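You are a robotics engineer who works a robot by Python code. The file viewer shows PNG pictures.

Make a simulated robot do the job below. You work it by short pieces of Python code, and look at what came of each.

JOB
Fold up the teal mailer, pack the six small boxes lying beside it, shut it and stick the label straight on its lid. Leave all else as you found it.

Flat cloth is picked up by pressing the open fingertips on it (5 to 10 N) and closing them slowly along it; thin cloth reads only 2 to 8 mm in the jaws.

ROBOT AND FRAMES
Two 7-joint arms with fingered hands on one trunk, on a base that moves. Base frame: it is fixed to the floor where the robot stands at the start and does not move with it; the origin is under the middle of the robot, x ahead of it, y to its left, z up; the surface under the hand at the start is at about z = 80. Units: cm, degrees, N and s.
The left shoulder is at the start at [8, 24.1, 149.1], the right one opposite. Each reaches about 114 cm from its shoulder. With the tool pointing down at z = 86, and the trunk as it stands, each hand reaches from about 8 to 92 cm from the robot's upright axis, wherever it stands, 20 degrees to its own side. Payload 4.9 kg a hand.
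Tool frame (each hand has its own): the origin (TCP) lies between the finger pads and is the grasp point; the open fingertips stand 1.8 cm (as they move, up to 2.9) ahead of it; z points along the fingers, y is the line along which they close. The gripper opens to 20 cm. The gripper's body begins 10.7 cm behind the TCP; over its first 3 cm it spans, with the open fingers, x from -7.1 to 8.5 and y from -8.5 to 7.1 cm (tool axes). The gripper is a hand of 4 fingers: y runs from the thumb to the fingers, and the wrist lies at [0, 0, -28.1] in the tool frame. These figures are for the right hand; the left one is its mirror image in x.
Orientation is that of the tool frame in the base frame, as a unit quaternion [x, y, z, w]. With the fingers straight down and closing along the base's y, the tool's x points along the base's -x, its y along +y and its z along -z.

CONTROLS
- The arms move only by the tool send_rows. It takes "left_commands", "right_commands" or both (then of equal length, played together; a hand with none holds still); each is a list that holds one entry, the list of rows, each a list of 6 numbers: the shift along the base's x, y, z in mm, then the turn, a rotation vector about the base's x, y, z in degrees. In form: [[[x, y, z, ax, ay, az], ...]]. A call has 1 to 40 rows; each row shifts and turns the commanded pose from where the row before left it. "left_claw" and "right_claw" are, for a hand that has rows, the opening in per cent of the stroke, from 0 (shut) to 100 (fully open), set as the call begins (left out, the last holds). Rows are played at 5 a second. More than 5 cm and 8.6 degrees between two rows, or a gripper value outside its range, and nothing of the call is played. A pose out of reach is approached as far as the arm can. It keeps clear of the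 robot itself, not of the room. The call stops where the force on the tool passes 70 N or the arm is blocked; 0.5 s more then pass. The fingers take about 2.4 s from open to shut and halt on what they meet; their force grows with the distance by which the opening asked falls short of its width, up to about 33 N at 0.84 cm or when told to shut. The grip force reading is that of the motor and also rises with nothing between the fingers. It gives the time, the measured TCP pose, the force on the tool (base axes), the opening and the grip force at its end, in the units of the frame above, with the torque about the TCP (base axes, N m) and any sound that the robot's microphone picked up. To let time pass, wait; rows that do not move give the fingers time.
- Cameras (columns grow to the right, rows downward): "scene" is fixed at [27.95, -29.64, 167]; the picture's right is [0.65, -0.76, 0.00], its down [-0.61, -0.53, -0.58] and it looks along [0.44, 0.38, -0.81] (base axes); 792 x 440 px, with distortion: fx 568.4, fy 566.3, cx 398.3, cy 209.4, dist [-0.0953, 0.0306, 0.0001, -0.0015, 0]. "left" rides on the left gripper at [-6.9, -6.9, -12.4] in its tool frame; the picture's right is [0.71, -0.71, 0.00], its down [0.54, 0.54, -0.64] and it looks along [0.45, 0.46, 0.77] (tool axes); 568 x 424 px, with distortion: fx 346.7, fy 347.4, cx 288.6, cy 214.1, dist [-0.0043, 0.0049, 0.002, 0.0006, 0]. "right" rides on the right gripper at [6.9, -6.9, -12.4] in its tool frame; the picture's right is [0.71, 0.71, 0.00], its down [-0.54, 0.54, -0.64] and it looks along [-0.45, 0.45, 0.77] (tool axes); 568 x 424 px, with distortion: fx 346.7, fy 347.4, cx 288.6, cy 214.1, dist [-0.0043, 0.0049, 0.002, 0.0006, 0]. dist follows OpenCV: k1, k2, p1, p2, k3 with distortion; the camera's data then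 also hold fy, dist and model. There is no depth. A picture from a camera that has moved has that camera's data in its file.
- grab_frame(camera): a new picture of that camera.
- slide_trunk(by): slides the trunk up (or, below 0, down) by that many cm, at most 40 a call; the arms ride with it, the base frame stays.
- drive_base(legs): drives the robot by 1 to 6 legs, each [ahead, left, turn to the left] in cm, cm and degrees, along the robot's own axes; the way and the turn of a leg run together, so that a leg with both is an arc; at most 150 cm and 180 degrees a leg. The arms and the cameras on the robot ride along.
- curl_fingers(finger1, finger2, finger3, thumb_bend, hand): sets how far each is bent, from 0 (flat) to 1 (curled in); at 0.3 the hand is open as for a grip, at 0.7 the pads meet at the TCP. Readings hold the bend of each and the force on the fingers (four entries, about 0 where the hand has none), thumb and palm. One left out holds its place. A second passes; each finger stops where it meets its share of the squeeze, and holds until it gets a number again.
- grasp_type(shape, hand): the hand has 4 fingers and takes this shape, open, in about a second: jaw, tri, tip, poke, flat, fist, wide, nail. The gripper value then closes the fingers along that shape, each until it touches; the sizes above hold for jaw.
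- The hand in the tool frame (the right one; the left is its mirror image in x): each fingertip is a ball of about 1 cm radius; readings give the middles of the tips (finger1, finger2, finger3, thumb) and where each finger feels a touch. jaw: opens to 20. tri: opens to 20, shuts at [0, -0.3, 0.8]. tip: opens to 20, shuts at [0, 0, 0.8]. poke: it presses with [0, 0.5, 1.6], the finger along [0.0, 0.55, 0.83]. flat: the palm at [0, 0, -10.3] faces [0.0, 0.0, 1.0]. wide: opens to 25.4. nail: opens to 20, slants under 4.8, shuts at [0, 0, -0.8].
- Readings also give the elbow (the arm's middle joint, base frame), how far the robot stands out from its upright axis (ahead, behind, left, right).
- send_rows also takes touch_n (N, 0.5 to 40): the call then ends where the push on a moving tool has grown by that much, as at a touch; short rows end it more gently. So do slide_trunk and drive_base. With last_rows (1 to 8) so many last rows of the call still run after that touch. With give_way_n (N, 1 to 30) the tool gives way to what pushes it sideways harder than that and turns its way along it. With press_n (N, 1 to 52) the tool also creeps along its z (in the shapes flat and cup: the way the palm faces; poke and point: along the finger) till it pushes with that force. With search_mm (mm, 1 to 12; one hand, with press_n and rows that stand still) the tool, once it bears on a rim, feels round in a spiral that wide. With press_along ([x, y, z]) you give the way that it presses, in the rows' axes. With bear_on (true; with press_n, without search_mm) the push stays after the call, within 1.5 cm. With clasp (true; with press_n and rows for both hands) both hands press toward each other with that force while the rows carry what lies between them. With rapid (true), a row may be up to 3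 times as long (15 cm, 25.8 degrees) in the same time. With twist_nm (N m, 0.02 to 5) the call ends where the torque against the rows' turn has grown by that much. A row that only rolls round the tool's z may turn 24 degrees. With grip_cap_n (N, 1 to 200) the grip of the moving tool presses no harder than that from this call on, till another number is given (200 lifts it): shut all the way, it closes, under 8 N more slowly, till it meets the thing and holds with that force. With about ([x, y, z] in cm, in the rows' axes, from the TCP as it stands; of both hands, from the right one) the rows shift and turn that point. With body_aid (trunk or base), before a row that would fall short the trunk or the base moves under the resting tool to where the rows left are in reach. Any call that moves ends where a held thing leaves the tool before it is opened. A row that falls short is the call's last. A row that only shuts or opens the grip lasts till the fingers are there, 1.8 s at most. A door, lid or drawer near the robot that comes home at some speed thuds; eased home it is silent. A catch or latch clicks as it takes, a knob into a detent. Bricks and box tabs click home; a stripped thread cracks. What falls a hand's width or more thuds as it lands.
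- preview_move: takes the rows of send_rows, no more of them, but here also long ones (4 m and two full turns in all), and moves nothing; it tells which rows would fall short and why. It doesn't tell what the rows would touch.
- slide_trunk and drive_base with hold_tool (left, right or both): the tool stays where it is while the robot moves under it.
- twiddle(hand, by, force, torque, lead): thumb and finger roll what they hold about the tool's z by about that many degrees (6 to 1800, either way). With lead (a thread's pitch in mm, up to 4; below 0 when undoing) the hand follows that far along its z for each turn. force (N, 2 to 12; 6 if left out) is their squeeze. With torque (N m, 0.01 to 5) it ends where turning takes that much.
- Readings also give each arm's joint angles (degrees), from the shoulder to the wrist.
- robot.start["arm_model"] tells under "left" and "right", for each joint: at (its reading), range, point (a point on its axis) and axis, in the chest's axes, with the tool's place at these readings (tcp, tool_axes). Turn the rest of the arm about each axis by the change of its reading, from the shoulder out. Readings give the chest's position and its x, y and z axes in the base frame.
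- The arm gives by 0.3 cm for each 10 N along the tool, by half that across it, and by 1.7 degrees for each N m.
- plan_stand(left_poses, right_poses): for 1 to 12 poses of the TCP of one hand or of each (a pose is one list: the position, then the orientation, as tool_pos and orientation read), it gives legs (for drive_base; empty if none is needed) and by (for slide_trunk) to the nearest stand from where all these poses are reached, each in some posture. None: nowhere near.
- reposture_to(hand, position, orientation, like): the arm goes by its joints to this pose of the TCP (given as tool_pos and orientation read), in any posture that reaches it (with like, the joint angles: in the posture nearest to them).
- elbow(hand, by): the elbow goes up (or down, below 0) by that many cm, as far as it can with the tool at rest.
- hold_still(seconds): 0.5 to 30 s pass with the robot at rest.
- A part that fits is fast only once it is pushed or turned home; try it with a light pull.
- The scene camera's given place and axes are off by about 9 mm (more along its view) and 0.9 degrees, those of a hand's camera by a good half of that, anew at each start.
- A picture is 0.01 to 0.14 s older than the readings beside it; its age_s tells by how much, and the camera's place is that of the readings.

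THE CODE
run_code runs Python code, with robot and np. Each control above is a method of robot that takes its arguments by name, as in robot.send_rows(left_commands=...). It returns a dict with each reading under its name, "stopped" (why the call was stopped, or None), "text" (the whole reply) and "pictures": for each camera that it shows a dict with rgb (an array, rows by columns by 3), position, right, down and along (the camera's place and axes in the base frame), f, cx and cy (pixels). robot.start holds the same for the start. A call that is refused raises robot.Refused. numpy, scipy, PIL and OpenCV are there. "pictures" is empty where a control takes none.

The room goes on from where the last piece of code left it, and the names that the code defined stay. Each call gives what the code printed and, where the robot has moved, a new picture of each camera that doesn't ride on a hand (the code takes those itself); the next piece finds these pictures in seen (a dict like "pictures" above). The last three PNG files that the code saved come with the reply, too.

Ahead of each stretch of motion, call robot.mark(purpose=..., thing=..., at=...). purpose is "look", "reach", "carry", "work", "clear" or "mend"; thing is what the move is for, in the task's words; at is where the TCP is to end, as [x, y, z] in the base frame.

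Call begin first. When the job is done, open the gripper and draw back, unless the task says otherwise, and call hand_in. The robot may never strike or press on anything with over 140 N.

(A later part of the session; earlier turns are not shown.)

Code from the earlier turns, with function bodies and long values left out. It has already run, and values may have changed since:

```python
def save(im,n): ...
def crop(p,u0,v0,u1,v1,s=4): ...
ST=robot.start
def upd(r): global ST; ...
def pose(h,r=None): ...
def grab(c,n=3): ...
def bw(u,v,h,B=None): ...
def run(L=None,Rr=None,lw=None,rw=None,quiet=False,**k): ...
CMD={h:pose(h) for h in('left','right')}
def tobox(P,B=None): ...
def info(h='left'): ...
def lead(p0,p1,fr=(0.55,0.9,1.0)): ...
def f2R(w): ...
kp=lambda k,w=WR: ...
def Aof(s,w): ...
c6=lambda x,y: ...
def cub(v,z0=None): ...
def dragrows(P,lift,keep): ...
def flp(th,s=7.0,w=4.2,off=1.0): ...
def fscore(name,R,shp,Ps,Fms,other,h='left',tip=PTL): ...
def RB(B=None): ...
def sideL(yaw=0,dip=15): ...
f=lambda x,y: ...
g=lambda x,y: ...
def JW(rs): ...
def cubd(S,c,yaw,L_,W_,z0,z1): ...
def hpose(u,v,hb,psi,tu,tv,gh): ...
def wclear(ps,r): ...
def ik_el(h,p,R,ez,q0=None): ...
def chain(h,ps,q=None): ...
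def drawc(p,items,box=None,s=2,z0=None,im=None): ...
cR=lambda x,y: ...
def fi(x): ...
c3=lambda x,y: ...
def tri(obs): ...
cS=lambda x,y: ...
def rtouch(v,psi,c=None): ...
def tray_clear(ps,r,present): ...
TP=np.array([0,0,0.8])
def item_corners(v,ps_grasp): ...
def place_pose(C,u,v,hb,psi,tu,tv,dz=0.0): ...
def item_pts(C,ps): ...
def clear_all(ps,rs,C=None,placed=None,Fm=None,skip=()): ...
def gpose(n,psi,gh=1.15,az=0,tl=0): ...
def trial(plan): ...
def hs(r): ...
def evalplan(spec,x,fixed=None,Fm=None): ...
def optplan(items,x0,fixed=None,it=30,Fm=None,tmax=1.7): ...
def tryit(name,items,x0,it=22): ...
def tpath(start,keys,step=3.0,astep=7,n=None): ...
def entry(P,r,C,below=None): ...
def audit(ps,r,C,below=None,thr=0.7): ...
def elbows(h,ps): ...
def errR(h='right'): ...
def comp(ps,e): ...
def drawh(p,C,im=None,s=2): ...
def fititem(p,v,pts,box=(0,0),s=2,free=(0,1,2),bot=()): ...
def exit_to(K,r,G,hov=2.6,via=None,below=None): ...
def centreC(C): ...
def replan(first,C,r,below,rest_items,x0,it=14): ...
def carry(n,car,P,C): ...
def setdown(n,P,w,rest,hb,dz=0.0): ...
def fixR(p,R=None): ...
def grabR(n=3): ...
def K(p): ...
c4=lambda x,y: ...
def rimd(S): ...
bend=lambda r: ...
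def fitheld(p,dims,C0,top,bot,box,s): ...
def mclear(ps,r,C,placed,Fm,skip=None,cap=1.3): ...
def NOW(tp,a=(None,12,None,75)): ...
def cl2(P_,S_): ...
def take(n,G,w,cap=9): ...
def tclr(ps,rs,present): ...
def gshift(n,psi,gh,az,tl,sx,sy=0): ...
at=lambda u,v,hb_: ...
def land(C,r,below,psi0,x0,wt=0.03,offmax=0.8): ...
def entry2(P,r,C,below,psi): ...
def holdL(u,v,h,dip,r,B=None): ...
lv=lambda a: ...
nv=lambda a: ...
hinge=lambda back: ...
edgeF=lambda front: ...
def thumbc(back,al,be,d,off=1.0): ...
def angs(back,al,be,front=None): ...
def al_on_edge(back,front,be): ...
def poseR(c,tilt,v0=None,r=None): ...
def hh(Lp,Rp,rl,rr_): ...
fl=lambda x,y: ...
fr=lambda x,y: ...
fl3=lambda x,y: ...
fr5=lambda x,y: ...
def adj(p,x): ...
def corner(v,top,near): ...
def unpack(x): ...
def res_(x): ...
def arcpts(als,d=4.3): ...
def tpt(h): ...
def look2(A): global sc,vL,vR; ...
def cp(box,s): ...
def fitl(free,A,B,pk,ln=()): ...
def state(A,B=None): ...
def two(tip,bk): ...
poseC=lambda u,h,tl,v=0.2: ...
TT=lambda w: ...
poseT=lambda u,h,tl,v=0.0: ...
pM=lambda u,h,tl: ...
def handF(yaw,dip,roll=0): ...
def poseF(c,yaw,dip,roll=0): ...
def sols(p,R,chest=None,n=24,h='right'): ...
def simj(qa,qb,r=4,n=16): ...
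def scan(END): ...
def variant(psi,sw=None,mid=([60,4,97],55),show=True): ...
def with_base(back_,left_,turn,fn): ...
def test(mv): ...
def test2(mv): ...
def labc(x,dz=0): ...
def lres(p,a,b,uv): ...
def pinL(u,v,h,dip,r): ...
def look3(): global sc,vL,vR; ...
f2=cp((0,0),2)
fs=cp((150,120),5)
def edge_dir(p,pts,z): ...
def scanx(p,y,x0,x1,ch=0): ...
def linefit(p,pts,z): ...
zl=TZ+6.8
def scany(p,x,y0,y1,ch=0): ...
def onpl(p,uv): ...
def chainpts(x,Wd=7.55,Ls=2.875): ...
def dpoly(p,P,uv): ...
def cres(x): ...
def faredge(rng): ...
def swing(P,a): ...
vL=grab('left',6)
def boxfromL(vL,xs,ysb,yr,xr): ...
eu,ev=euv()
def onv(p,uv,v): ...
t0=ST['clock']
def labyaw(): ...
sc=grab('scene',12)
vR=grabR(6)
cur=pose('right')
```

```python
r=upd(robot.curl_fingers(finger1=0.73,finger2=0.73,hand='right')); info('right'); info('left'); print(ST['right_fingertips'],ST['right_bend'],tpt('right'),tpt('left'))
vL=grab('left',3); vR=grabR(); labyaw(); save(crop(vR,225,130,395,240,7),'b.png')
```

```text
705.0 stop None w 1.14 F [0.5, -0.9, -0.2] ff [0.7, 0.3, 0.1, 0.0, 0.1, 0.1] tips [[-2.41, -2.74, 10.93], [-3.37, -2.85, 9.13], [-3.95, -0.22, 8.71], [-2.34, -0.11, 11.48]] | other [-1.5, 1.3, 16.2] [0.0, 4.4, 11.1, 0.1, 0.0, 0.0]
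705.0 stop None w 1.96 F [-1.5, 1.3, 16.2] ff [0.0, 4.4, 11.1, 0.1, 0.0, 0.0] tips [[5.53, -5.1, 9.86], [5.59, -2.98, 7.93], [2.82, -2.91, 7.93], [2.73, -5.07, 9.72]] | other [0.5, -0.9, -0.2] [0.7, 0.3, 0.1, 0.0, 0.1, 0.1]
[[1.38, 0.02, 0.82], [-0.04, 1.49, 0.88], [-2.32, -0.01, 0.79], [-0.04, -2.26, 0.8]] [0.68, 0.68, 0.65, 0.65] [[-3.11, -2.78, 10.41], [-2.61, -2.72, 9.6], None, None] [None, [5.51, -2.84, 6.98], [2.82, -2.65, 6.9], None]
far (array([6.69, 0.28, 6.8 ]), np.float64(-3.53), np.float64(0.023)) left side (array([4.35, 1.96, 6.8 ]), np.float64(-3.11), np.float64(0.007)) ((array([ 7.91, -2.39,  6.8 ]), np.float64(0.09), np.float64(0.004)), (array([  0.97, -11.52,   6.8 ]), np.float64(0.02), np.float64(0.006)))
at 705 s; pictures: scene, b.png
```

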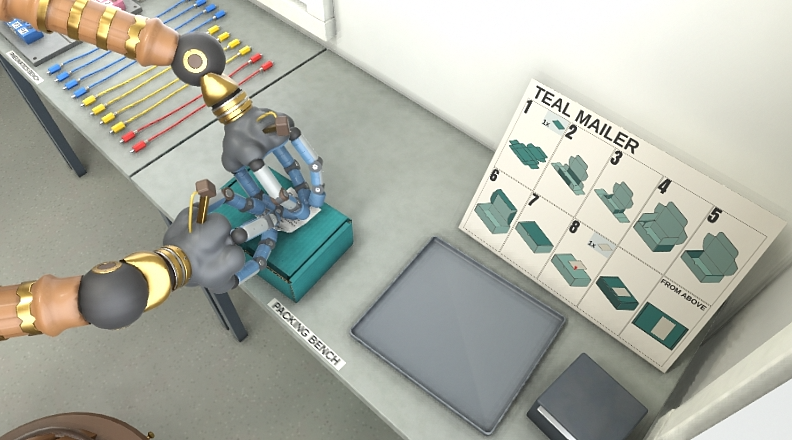

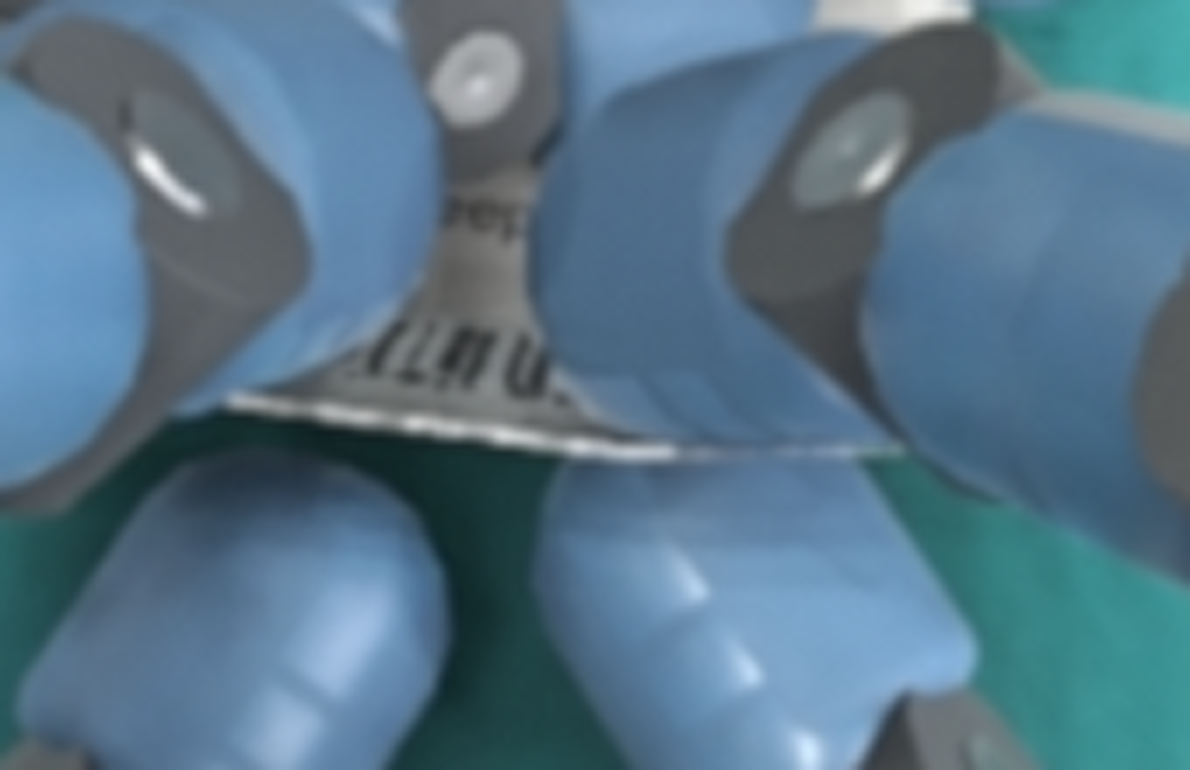

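```python
r=upd(robot.hold_still(seconds=0.8)); info('right'); info('left'); print(ST['right_fingertips'],ST['right_bend'],tpt('right'),tpt('left'))
vL=grab('left',3); vR=grabR(); labyaw(); save(crop(vR,225,130,395,240,7),'b.png')
```

```text
705.8 stop None w 1.14 F [-0.1, -1.4, -0.2] ff [0.9, 0.9, 0.0, 0.1, 0.0, 0.0] tips [[-2.4, -2.73, 10.92], [-3.37, -2.83, 9.14], [-3.94, -0.21, 8.7], [-2.33, -0.1, 11.47]] | other [-0.4, 0.0, 15.2] [0.0, 4.0, 11.3, 0.1, 0.0, 0.0]
705.8 stop None w 1.97 F [-0.4, 0.0, 15.2] ff [0.0, 4.0, 11.3, 0.1, 0.0, 0.0] tips [[5.53, -5.09, 9.84], [5.59, -2.96, 7.91], [2.94, -2.95, 7.95], [2.73, -5.07, 9.69]] | other [-0.1, -1.4, -0.2] [0.9, 0.9, 0.0, 0.1, 0.0, 0.0]
[[1.38, 0.02, 0.82], [-0.04, 1.47, 0.86], [-2.32, -0.01, 0.79], [-0.04, -2.26, 0.8]] [0.68, 0.68, 0.65, 0.65] [[-3.0, -2.8, 10.46], [-2.47, -2.8, 9.38], None, None] [None, [5.67, -2.69, 6.84], [2.77, -2.71, 6.87], None]
far (array([6.7 , 0.28, 6.8 ]), np.float64(-3.6), np.float64(0.033)) left side (array([4.35, 1.97, 6.8 ]), np.float64(-3.07), np.float64(0.007)) ((array([ 7.91, -2.38,  6.8 ]), np.float64(0.09), np.float64(0.002)), (array([  0.98, -11.52,   6.8 ]), np.float64(0.01), np.float64(0.005)))
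at 706 s; pictures: scene, b.png
```

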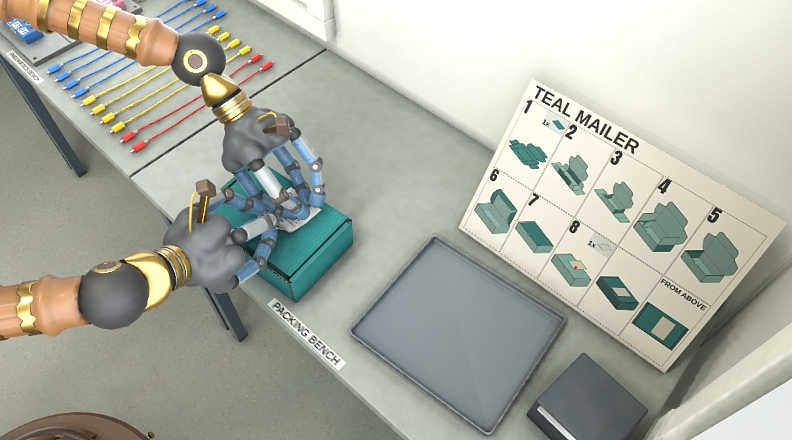

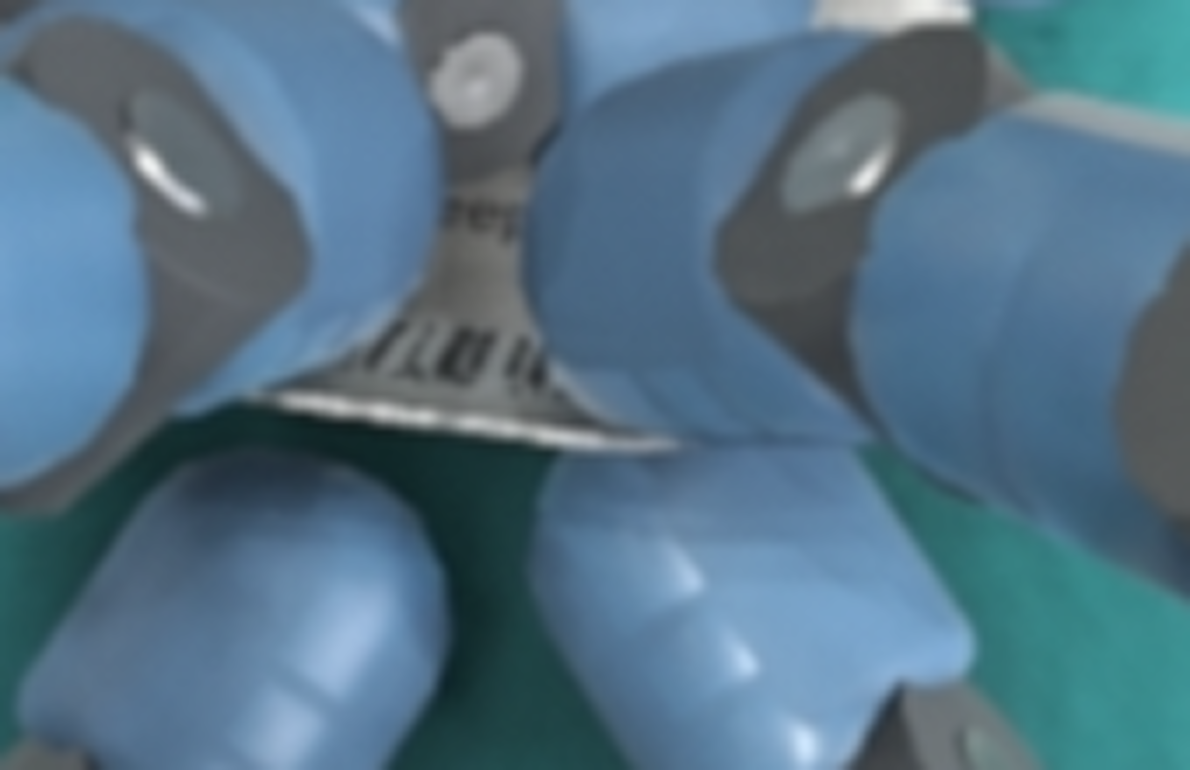

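```python
print(tobox(CMD['right'][0]),tobox(pose('right')[0]))
piv=bw(4.2,-2.8,6.8); cur=CMD['right']
ps=[swing(cur,a) for a in (0.7,1.8,2.9,3.8,4.3,4.3,4.3)]
p_before=pose('right')
r=run(None,ps,quiet=True,grip_cap_n=12); info('right'); info('left'); print(ST.get('right_mean force'),ST['right_fingertips'],tpt('right'),tobox(pose('right')[0])-tobox(p_before[0]))
look3(); labyaw()
```

```text
[-3.61 -1.65 10.66] [-3.67 -1.85 10.5 ]
707.3 stop None w 1.04 F [-0.7, 2.3, -0.9] ff [1.0, 1.2, 0.0, 0.0, 0.1, 0.0] tips [[-2.22, -2.9, 11.06], [-3.21, -3.05, 9.47], [-3.99, -0.66, 8.83], [-2.4, -0.44, 11.6]] | other [0.4, 0.3, 15.3] [0.0, 4.8, 10.2, 0.0, 0.0, 0.1]
707.3 stop None w 1.95 F [0.4, 0.3, 15.3] ff [0.0, 4.8, 10.2, 0.0, 0.0, 0.1] tips [[5.59, -5.04, 9.79], [5.64, -2.91, 7.87], [2.85, -2.87, 7.86], [2.79, -5.02, 9.65]] | other [-0.7, 2.3, -0.9] [1.0, 1.2, 0.0, 0.0, 0.1, 0.0]
[-0.25, 2.08, 0.06] [[1.3, -0.12, 0.88], [-0.03, 1.21, 0.8], [-2.32, -0.01, 0.79], [-0.04, -2.26, 0.8]] [[-2.9, -3.05, 10.6], [-2.32, -3.01, 9.56], None, None] [ 0.07 -0.43  0.13]
far (array([6.57, 0.29, 6.8 ]), np.float64(-3.17), np.float64(0.034)) left side (array([4.27, 1.92, 6.8 ]), np.float64(-3.54), np.float64(0.006)) ((array([ 7.82, -2.39,  6.8 ]), np.float64(0.02), np.float64(0.002)), (array([  0.89, -11.6 ,   6.8 ]), np.float64(-0.07), np.float64(0.003)))
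at 707 s; pictures: scene, a.png, b.png, c.png
```

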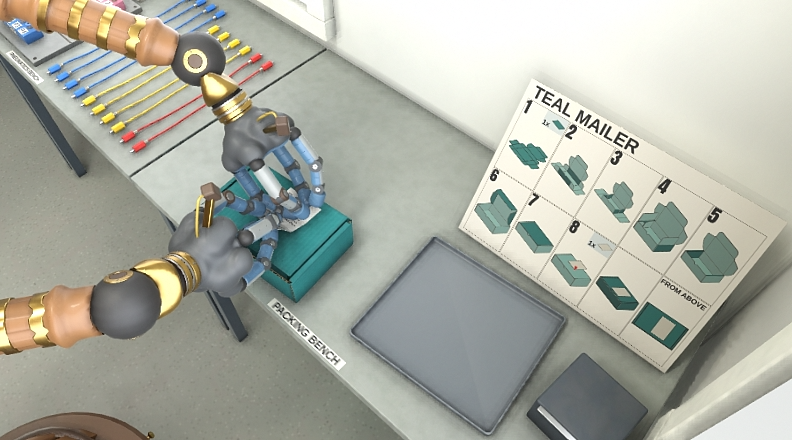

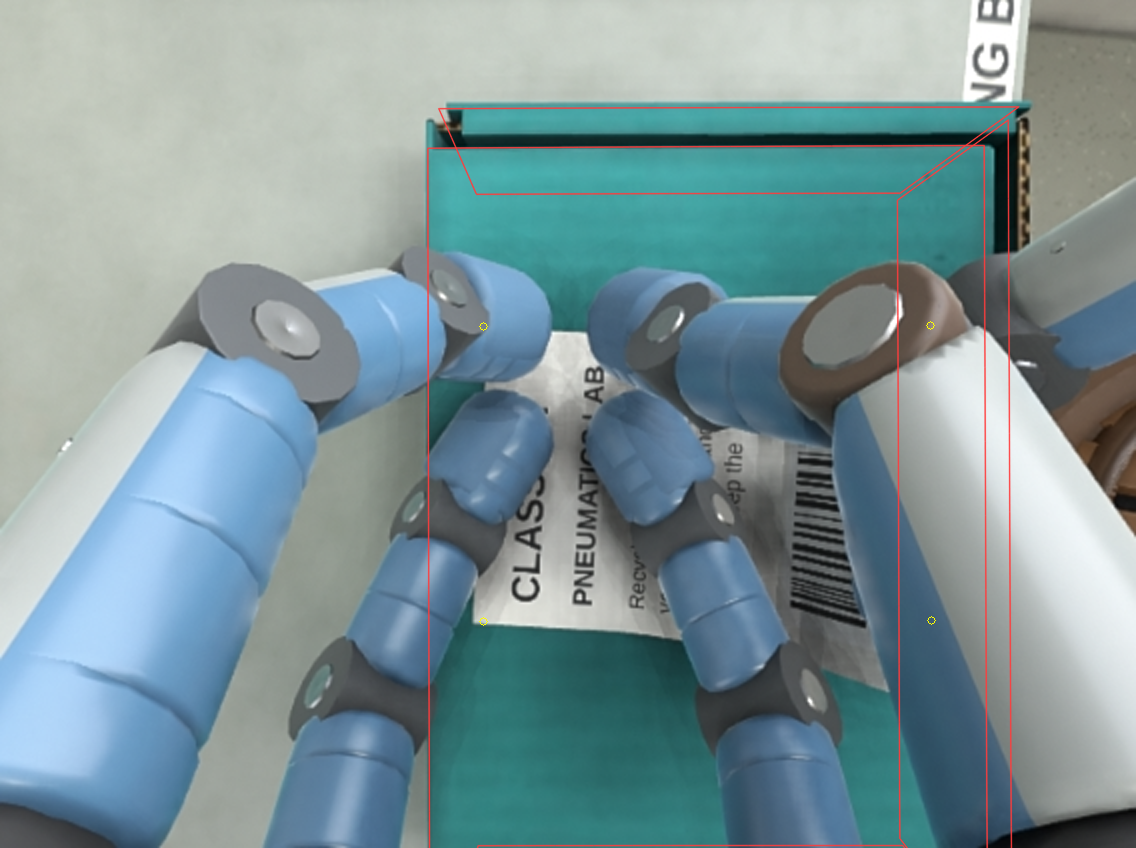

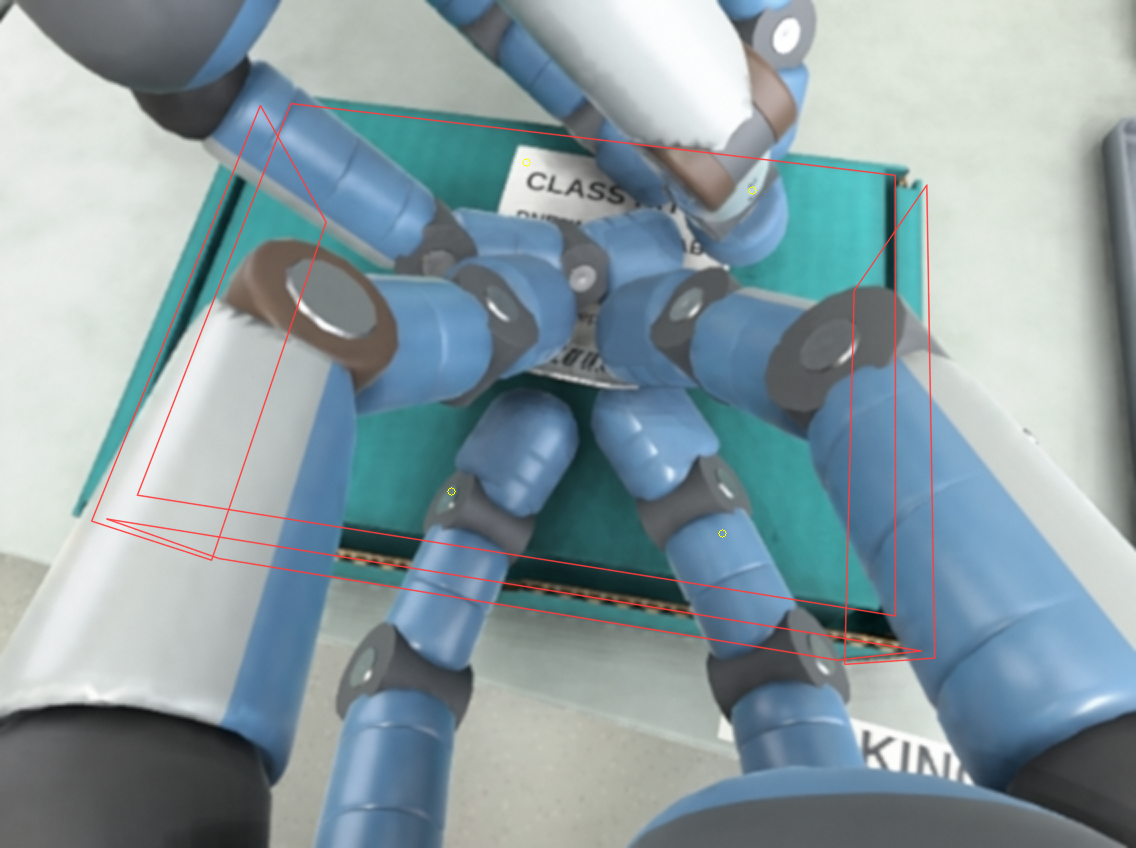

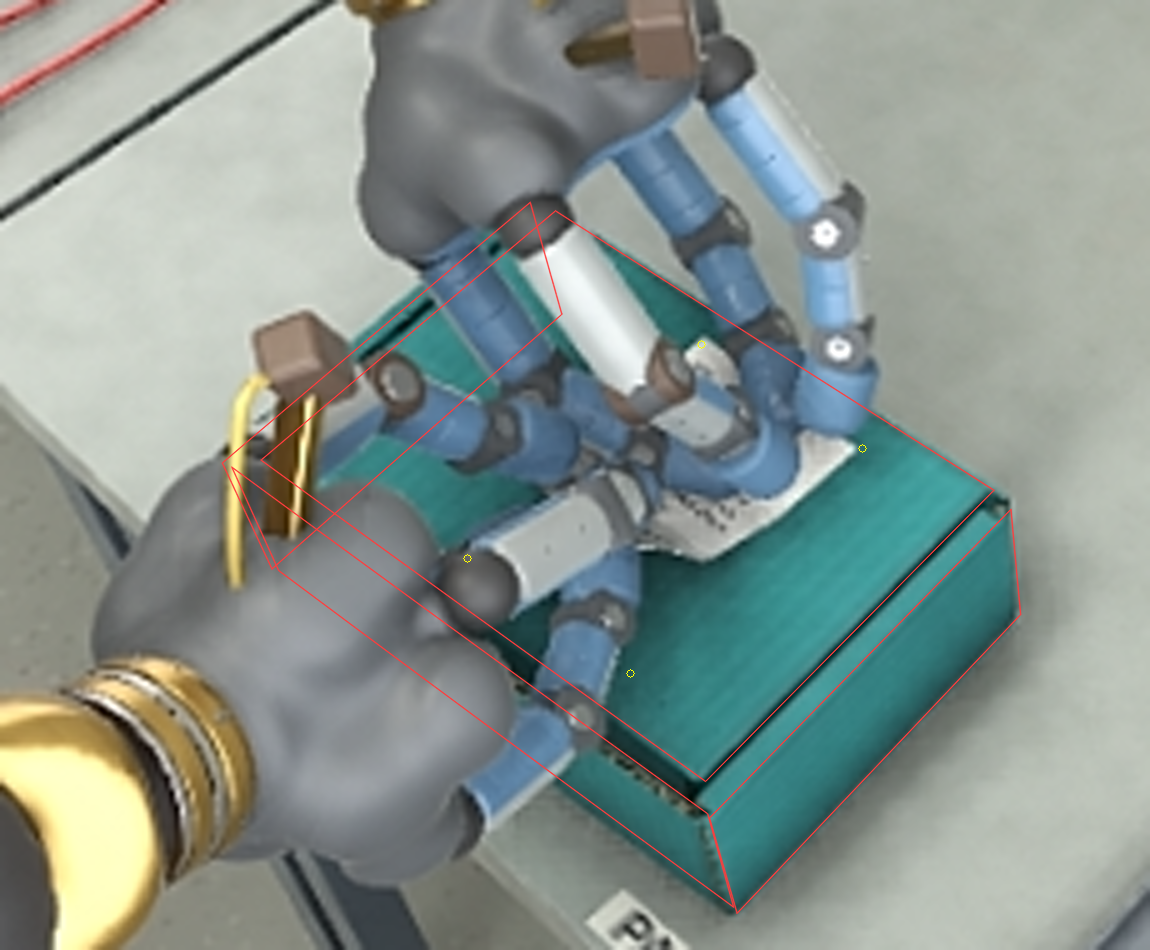

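```python
cur=CMD['right']; p_before=pose('right')
ps=lead(cur,(cur[0]-ev*0.55,cur[1]),(0.2,0.5,0.8,1.0,1.0,1.0))
r=run(None,ps,quiet=True); info('right'); info('left'); print(ST.get('right_mean force'),ST['right_fingertips'],tpt('right'),tobox(pose('right')[0])-tobox(p_before[0]))
look3(); labyaw()
```

```text
708.9 stop None w 1.03 F [-0.6, 2.5, 0.9] ff [1.1, 1.2, 0.0, 0.0, 0.1, 0.0] tips [[-2.26, -3.48, 11.23], [-3.33, -3.44, 9.59], [-4.03, -1.25, 9.0], [-2.44, -1.02, 11.77]] | other [0.6, 0.3, 14.5] [0.0, 6.5, 9.0, 0.0, 0.0, 0.1]
708.9 stop None w 1.94 F [0.6, 0.3, 14.5] ff [0.0, 6.5, 9.0, 0.0, 0.0, 0.1] tips [[5.64, -5.04, 9.81], [5.7, -2.89, 7.82], [2.91, -2.87, 7.86], [2.84, -5.03, 9.66]] | other [-0.6, 2.5, 0.9] [1.1, 1.2, 0.0, 0.0, 0.1, 0.0]
[-0.01, 3.44, 0.04] [[1.3, -0.12, 0.88], [-0.22, 1.11, 0.78], [-2.32, -0.01, 0.79], [-0.04, -2.26, 0.8]] [[-2.96, -3.72, 10.71], [-2.2, -3.5, 9.74], None, None] [-0.04 -0.59  0.17]
far (array([6.6 , 0.29, 6.8 ]), np.float64(-3.05), np.float64(0.007)) left side (array([4.31, 1.93, 6.8 ]), np.float64(-3.37), np.float64(0.007)) ((array([ 7.86, -2.38,  6.8 ]), np.float64(0.08), np.float64(0.002)), (array([  0.94, -11.6 ,   6.8 ]), np.float64(-0.04), np.float64(0.003)))
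at 709 s; pictures: scene, a.png, b.png, c.png
```

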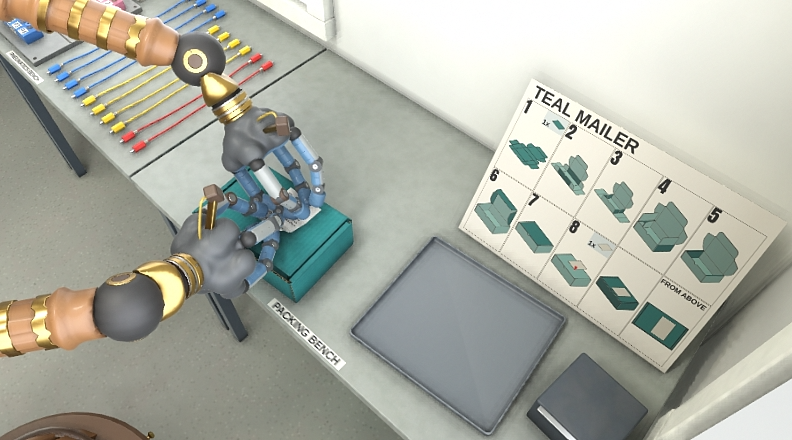

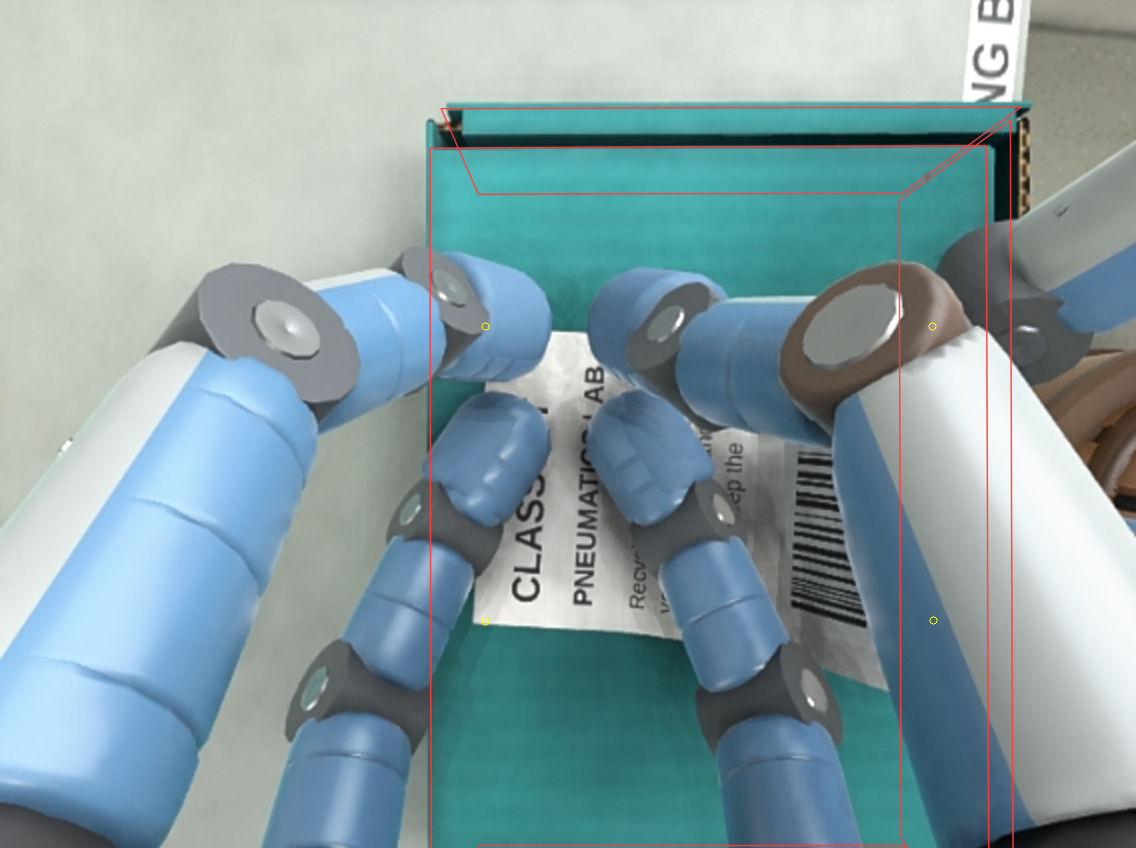

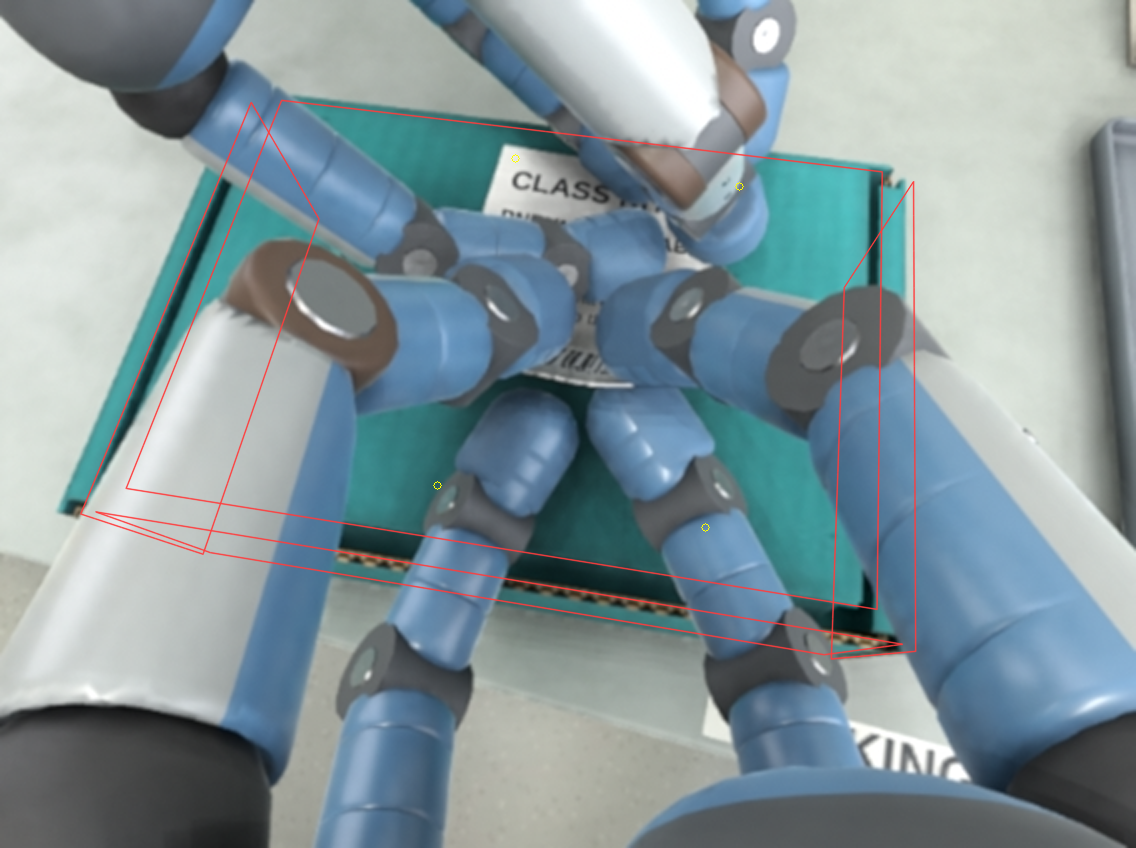

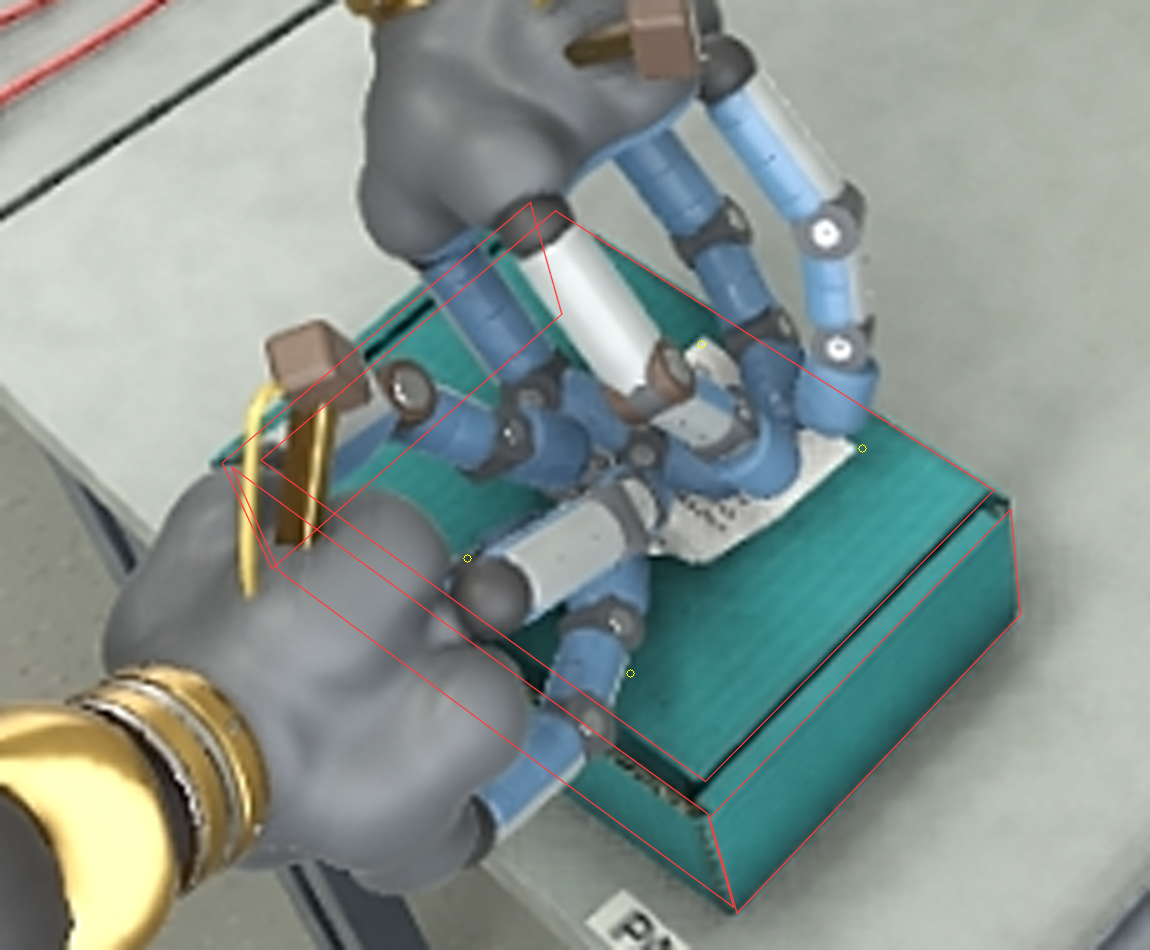

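```python
robot.mark(purpose='mend',thing='label (draw its near end back square)',at=[round(float(x),1) for x in pose('right')[0]])
r=upd(robot.curl_fingers(finger1=0.76,finger2=0.76,hand='right')); info('right'); info('left'); print(ST['right_fingertips'],ST['right_bend'],tpt('right'),tpt('left'),ST.get('left_still pressing with'))
look3(); labyaw()
```

```text
710.1 stop None w 0.86 F [-0.2, -0.7, -0.8] ff [3.1, 3.9, 0.0, 0.1, 0.0, 0.1] tips [[-2.38, -3.4, 11.19], [-3.45, -3.44, 9.61], [-3.95, -1.38, 8.95], [-2.36, -1.16, 11.72]] | other [0.8, 0.7, 15.6] [0.1, 3.7, 11.9, 0.0, 0.0, 0.0]
710.1 stop None w 1.97 F [0.8, 0.7, 15.6] ff [0.1, 3.7, 11.9, 0.0, 0.0, 0.0] tips [[5.61, -5.07, 9.81], [5.68, -2.92, 7.83], [2.88, -2.89, 7.88], [2.81, -5.05, 9.67]] | other [-0.2, -0.7, -0.8] [3.1, 3.9, 0.0, 0.1, 0.0, 0.1]
[[1.07, -0.25, 0.73], [-0.36, 1.01, 0.6], [-2.32, -0.01, 0.79], [-0.04, -2.26, 0.8]] [0.7, 0.7, 0.65, 0.65] [[-3.07, -3.61, 10.61], [-2.44, -3.46, 9.91], None, None] [None, [5.65, -2.79, 6.87], [2.89, -2.61, 6.76], None] 15
far (array([6.55, 0.34, 6.8 ]), np.float64(-3.21), np.float64(0.005)) left side (array([4.3 , 1.99, 6.8 ]), np.float64(-3.51), np.float64(0.007)) ((array([ 7.83, -2.33,  6.8 ]), np.float64(-0.27), np.float64(0.113)), (array([  0.89, -11.48,   6.8 ]), np.float64(-0.11), np.float64(0.007)))
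at 710 s; pictures: scene, a.png, b.png, c.png
```

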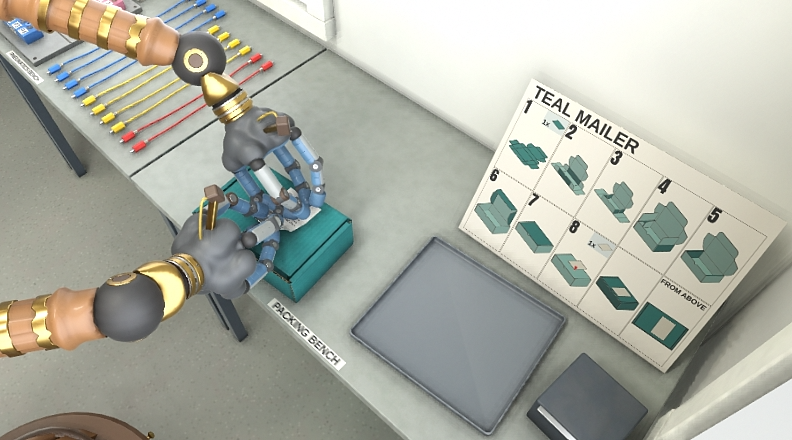

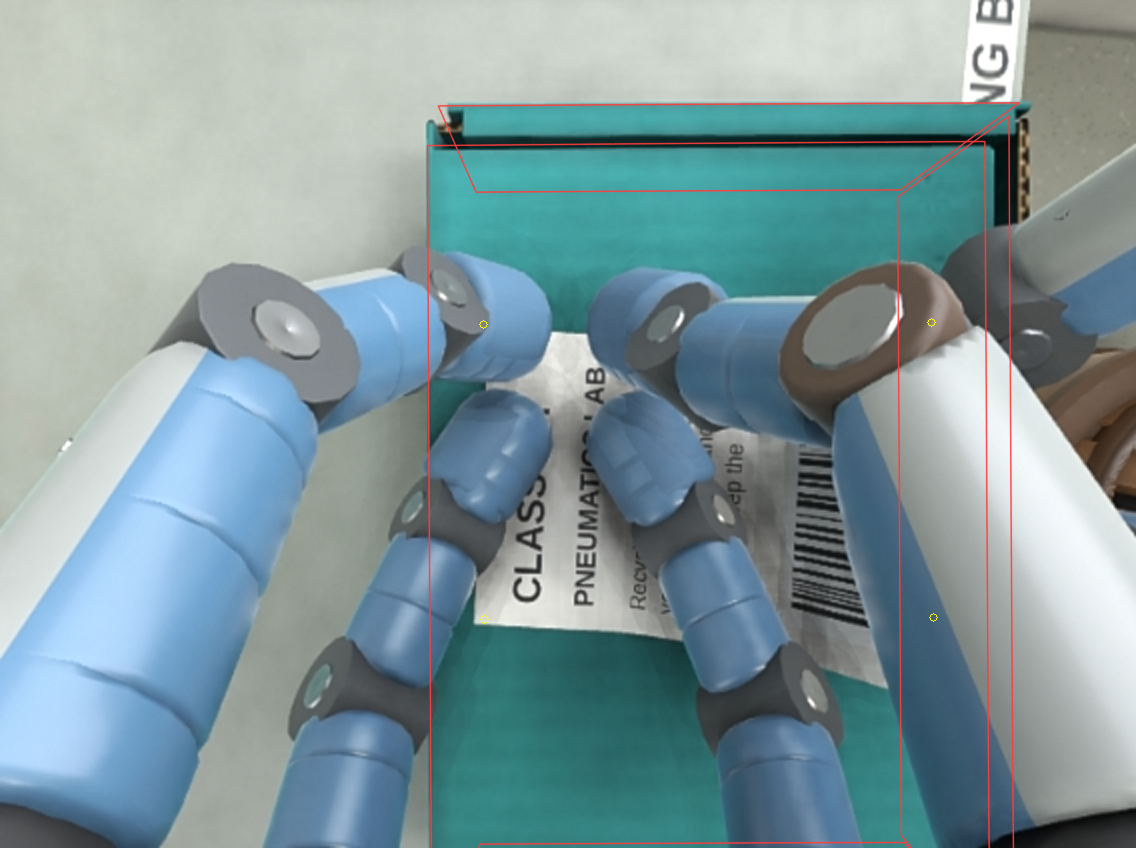

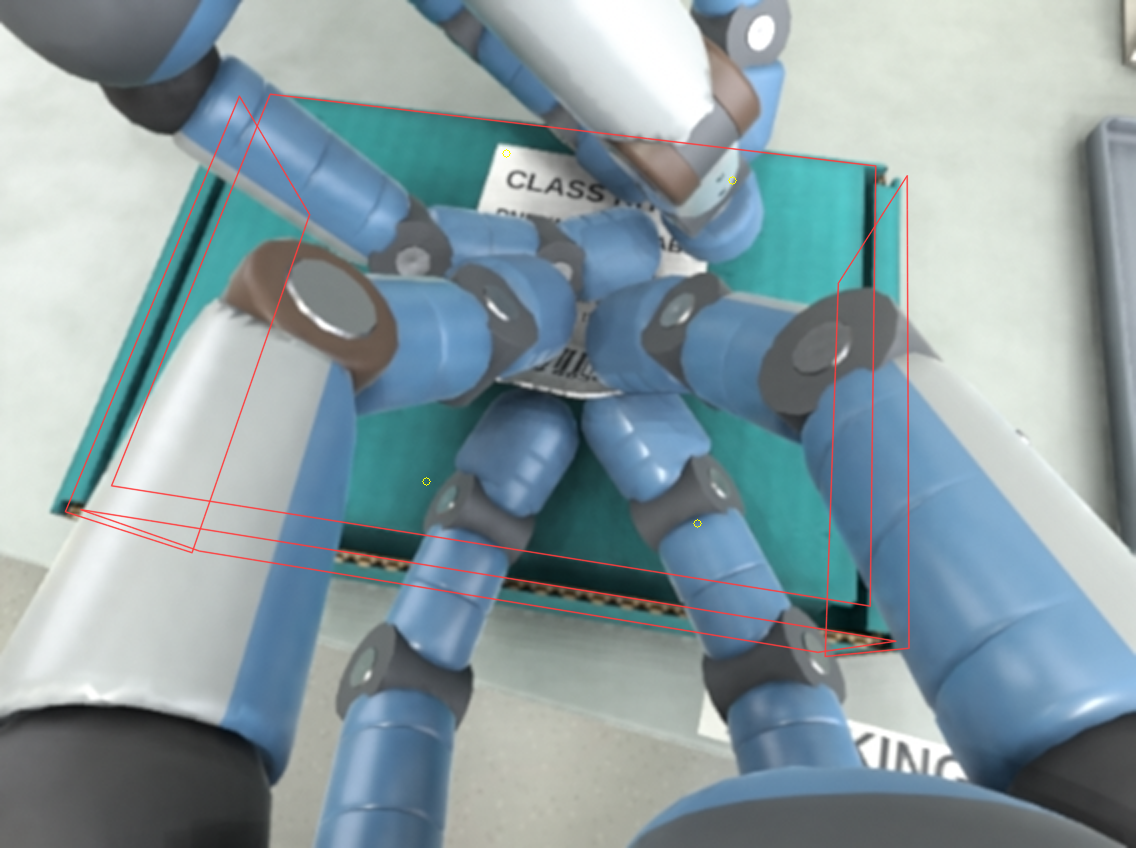

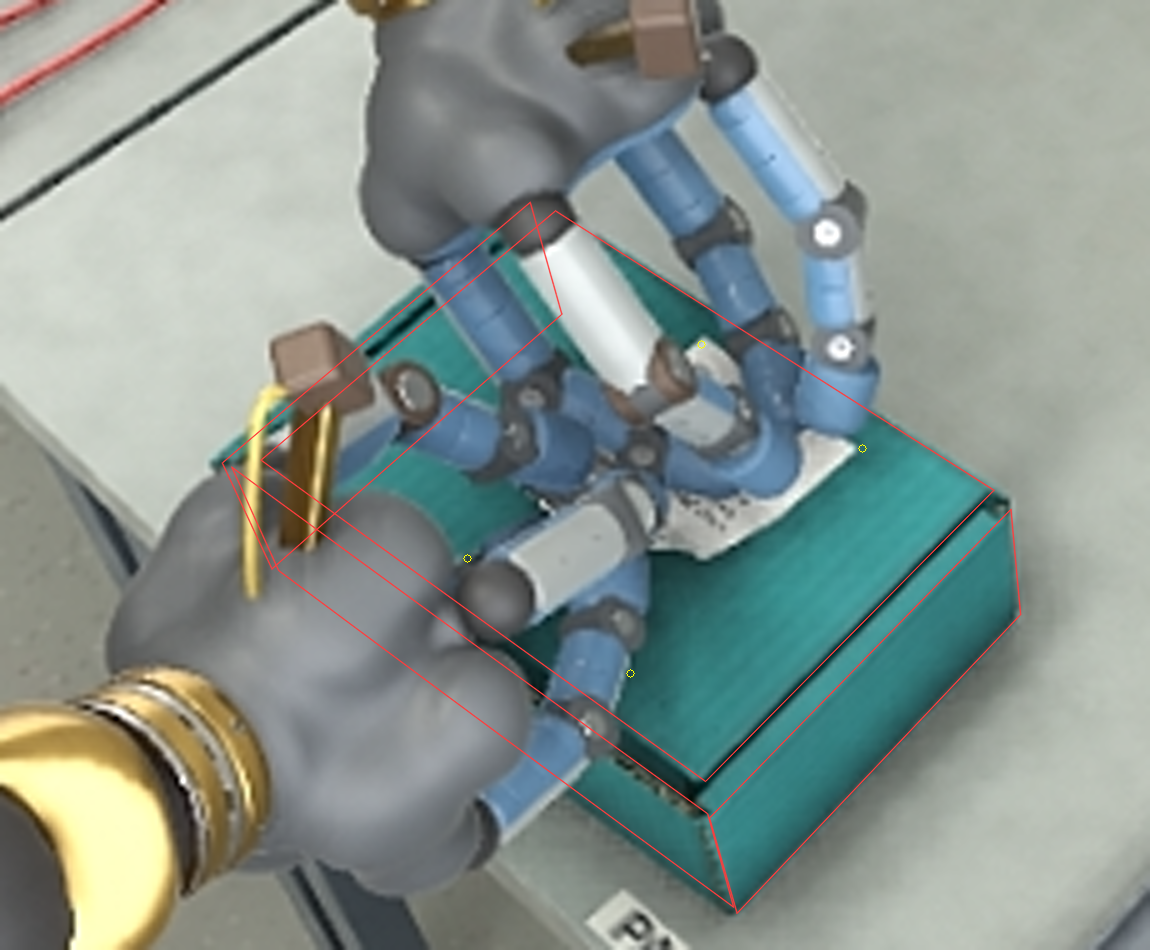

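```python
cur=CMD['right']; p_before=pose('right')
ps=lead(cur,(cur[0]-ev*0.8,cur[1]),(0.15,0.4,0.65,0.87,1.0,1.0,1.0))
r=run(None,ps,quiet=True); info('right'); info('left'); print(ST.get('right_mean force'),ST['right_fingertips'],tpt('right'),tobox(pose('right')[0])-tobox(p_before[0]))
look3(); labyaw()
```

```text
711.6 stop None w 0.75 F [-0.2, 3.4, -1.0] ff [3.4, 4.2, 0.0, 0.1, 0.0, 0.0] tips [[-2.44, -3.83, 11.24], [-3.49, -3.76, 9.81], [-3.94, -1.88, 9.01], [-2.34, -1.65, 11.78]] | other [1.0, 0.2, 15.9] [0.1, 4.1, 11.1, 0.1, 0.0, 0.0]
711.6 stop None w 1.99 F [1.0, 0.2, 15.9] ff [0.1, 4.1, 11.1, 0.1, 0.0, 0.0] tips [[5.62, -5.06, 9.8], [5.78, -2.98, 7.83], [2.89, -2.89, 7.87], [2.82, -5.04, 9.67]] | other [-0.2, 3.4, -1.0] [3.4, 4.2, 0.0, 0.1, 0.0, 0.0]
[-0.36, 4.48, 0.07] [[0.99, -0.27, 0.68], [-0.41, 0.81, 0.51], [-2.32, -0.01, 0.79], [-0.04, -2.26, 0.8]] [[-3.0, -3.95, 10.7], [-2.45, -3.67, 9.84], None, None] [ 0.02 -0.49  0.06]
far (array([6.54, 0.34, 6.8 ]), np.float64(-3.06), np.float64(0.005)) left side (array([4.29, 1.99, 6.8 ]), np.float64(-3.36), np.float64(0.007)) ((array([ 7.8 , -2.32,  6.8 ]), np.float64(-0.03), np.float64(0.004)), (array([  0.9 , -11.48,   6.8 ]), np.float64(-0.07), np.float64(0.006)))
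at 712 s; pictures: scene, a.png, b.png, c.png
```

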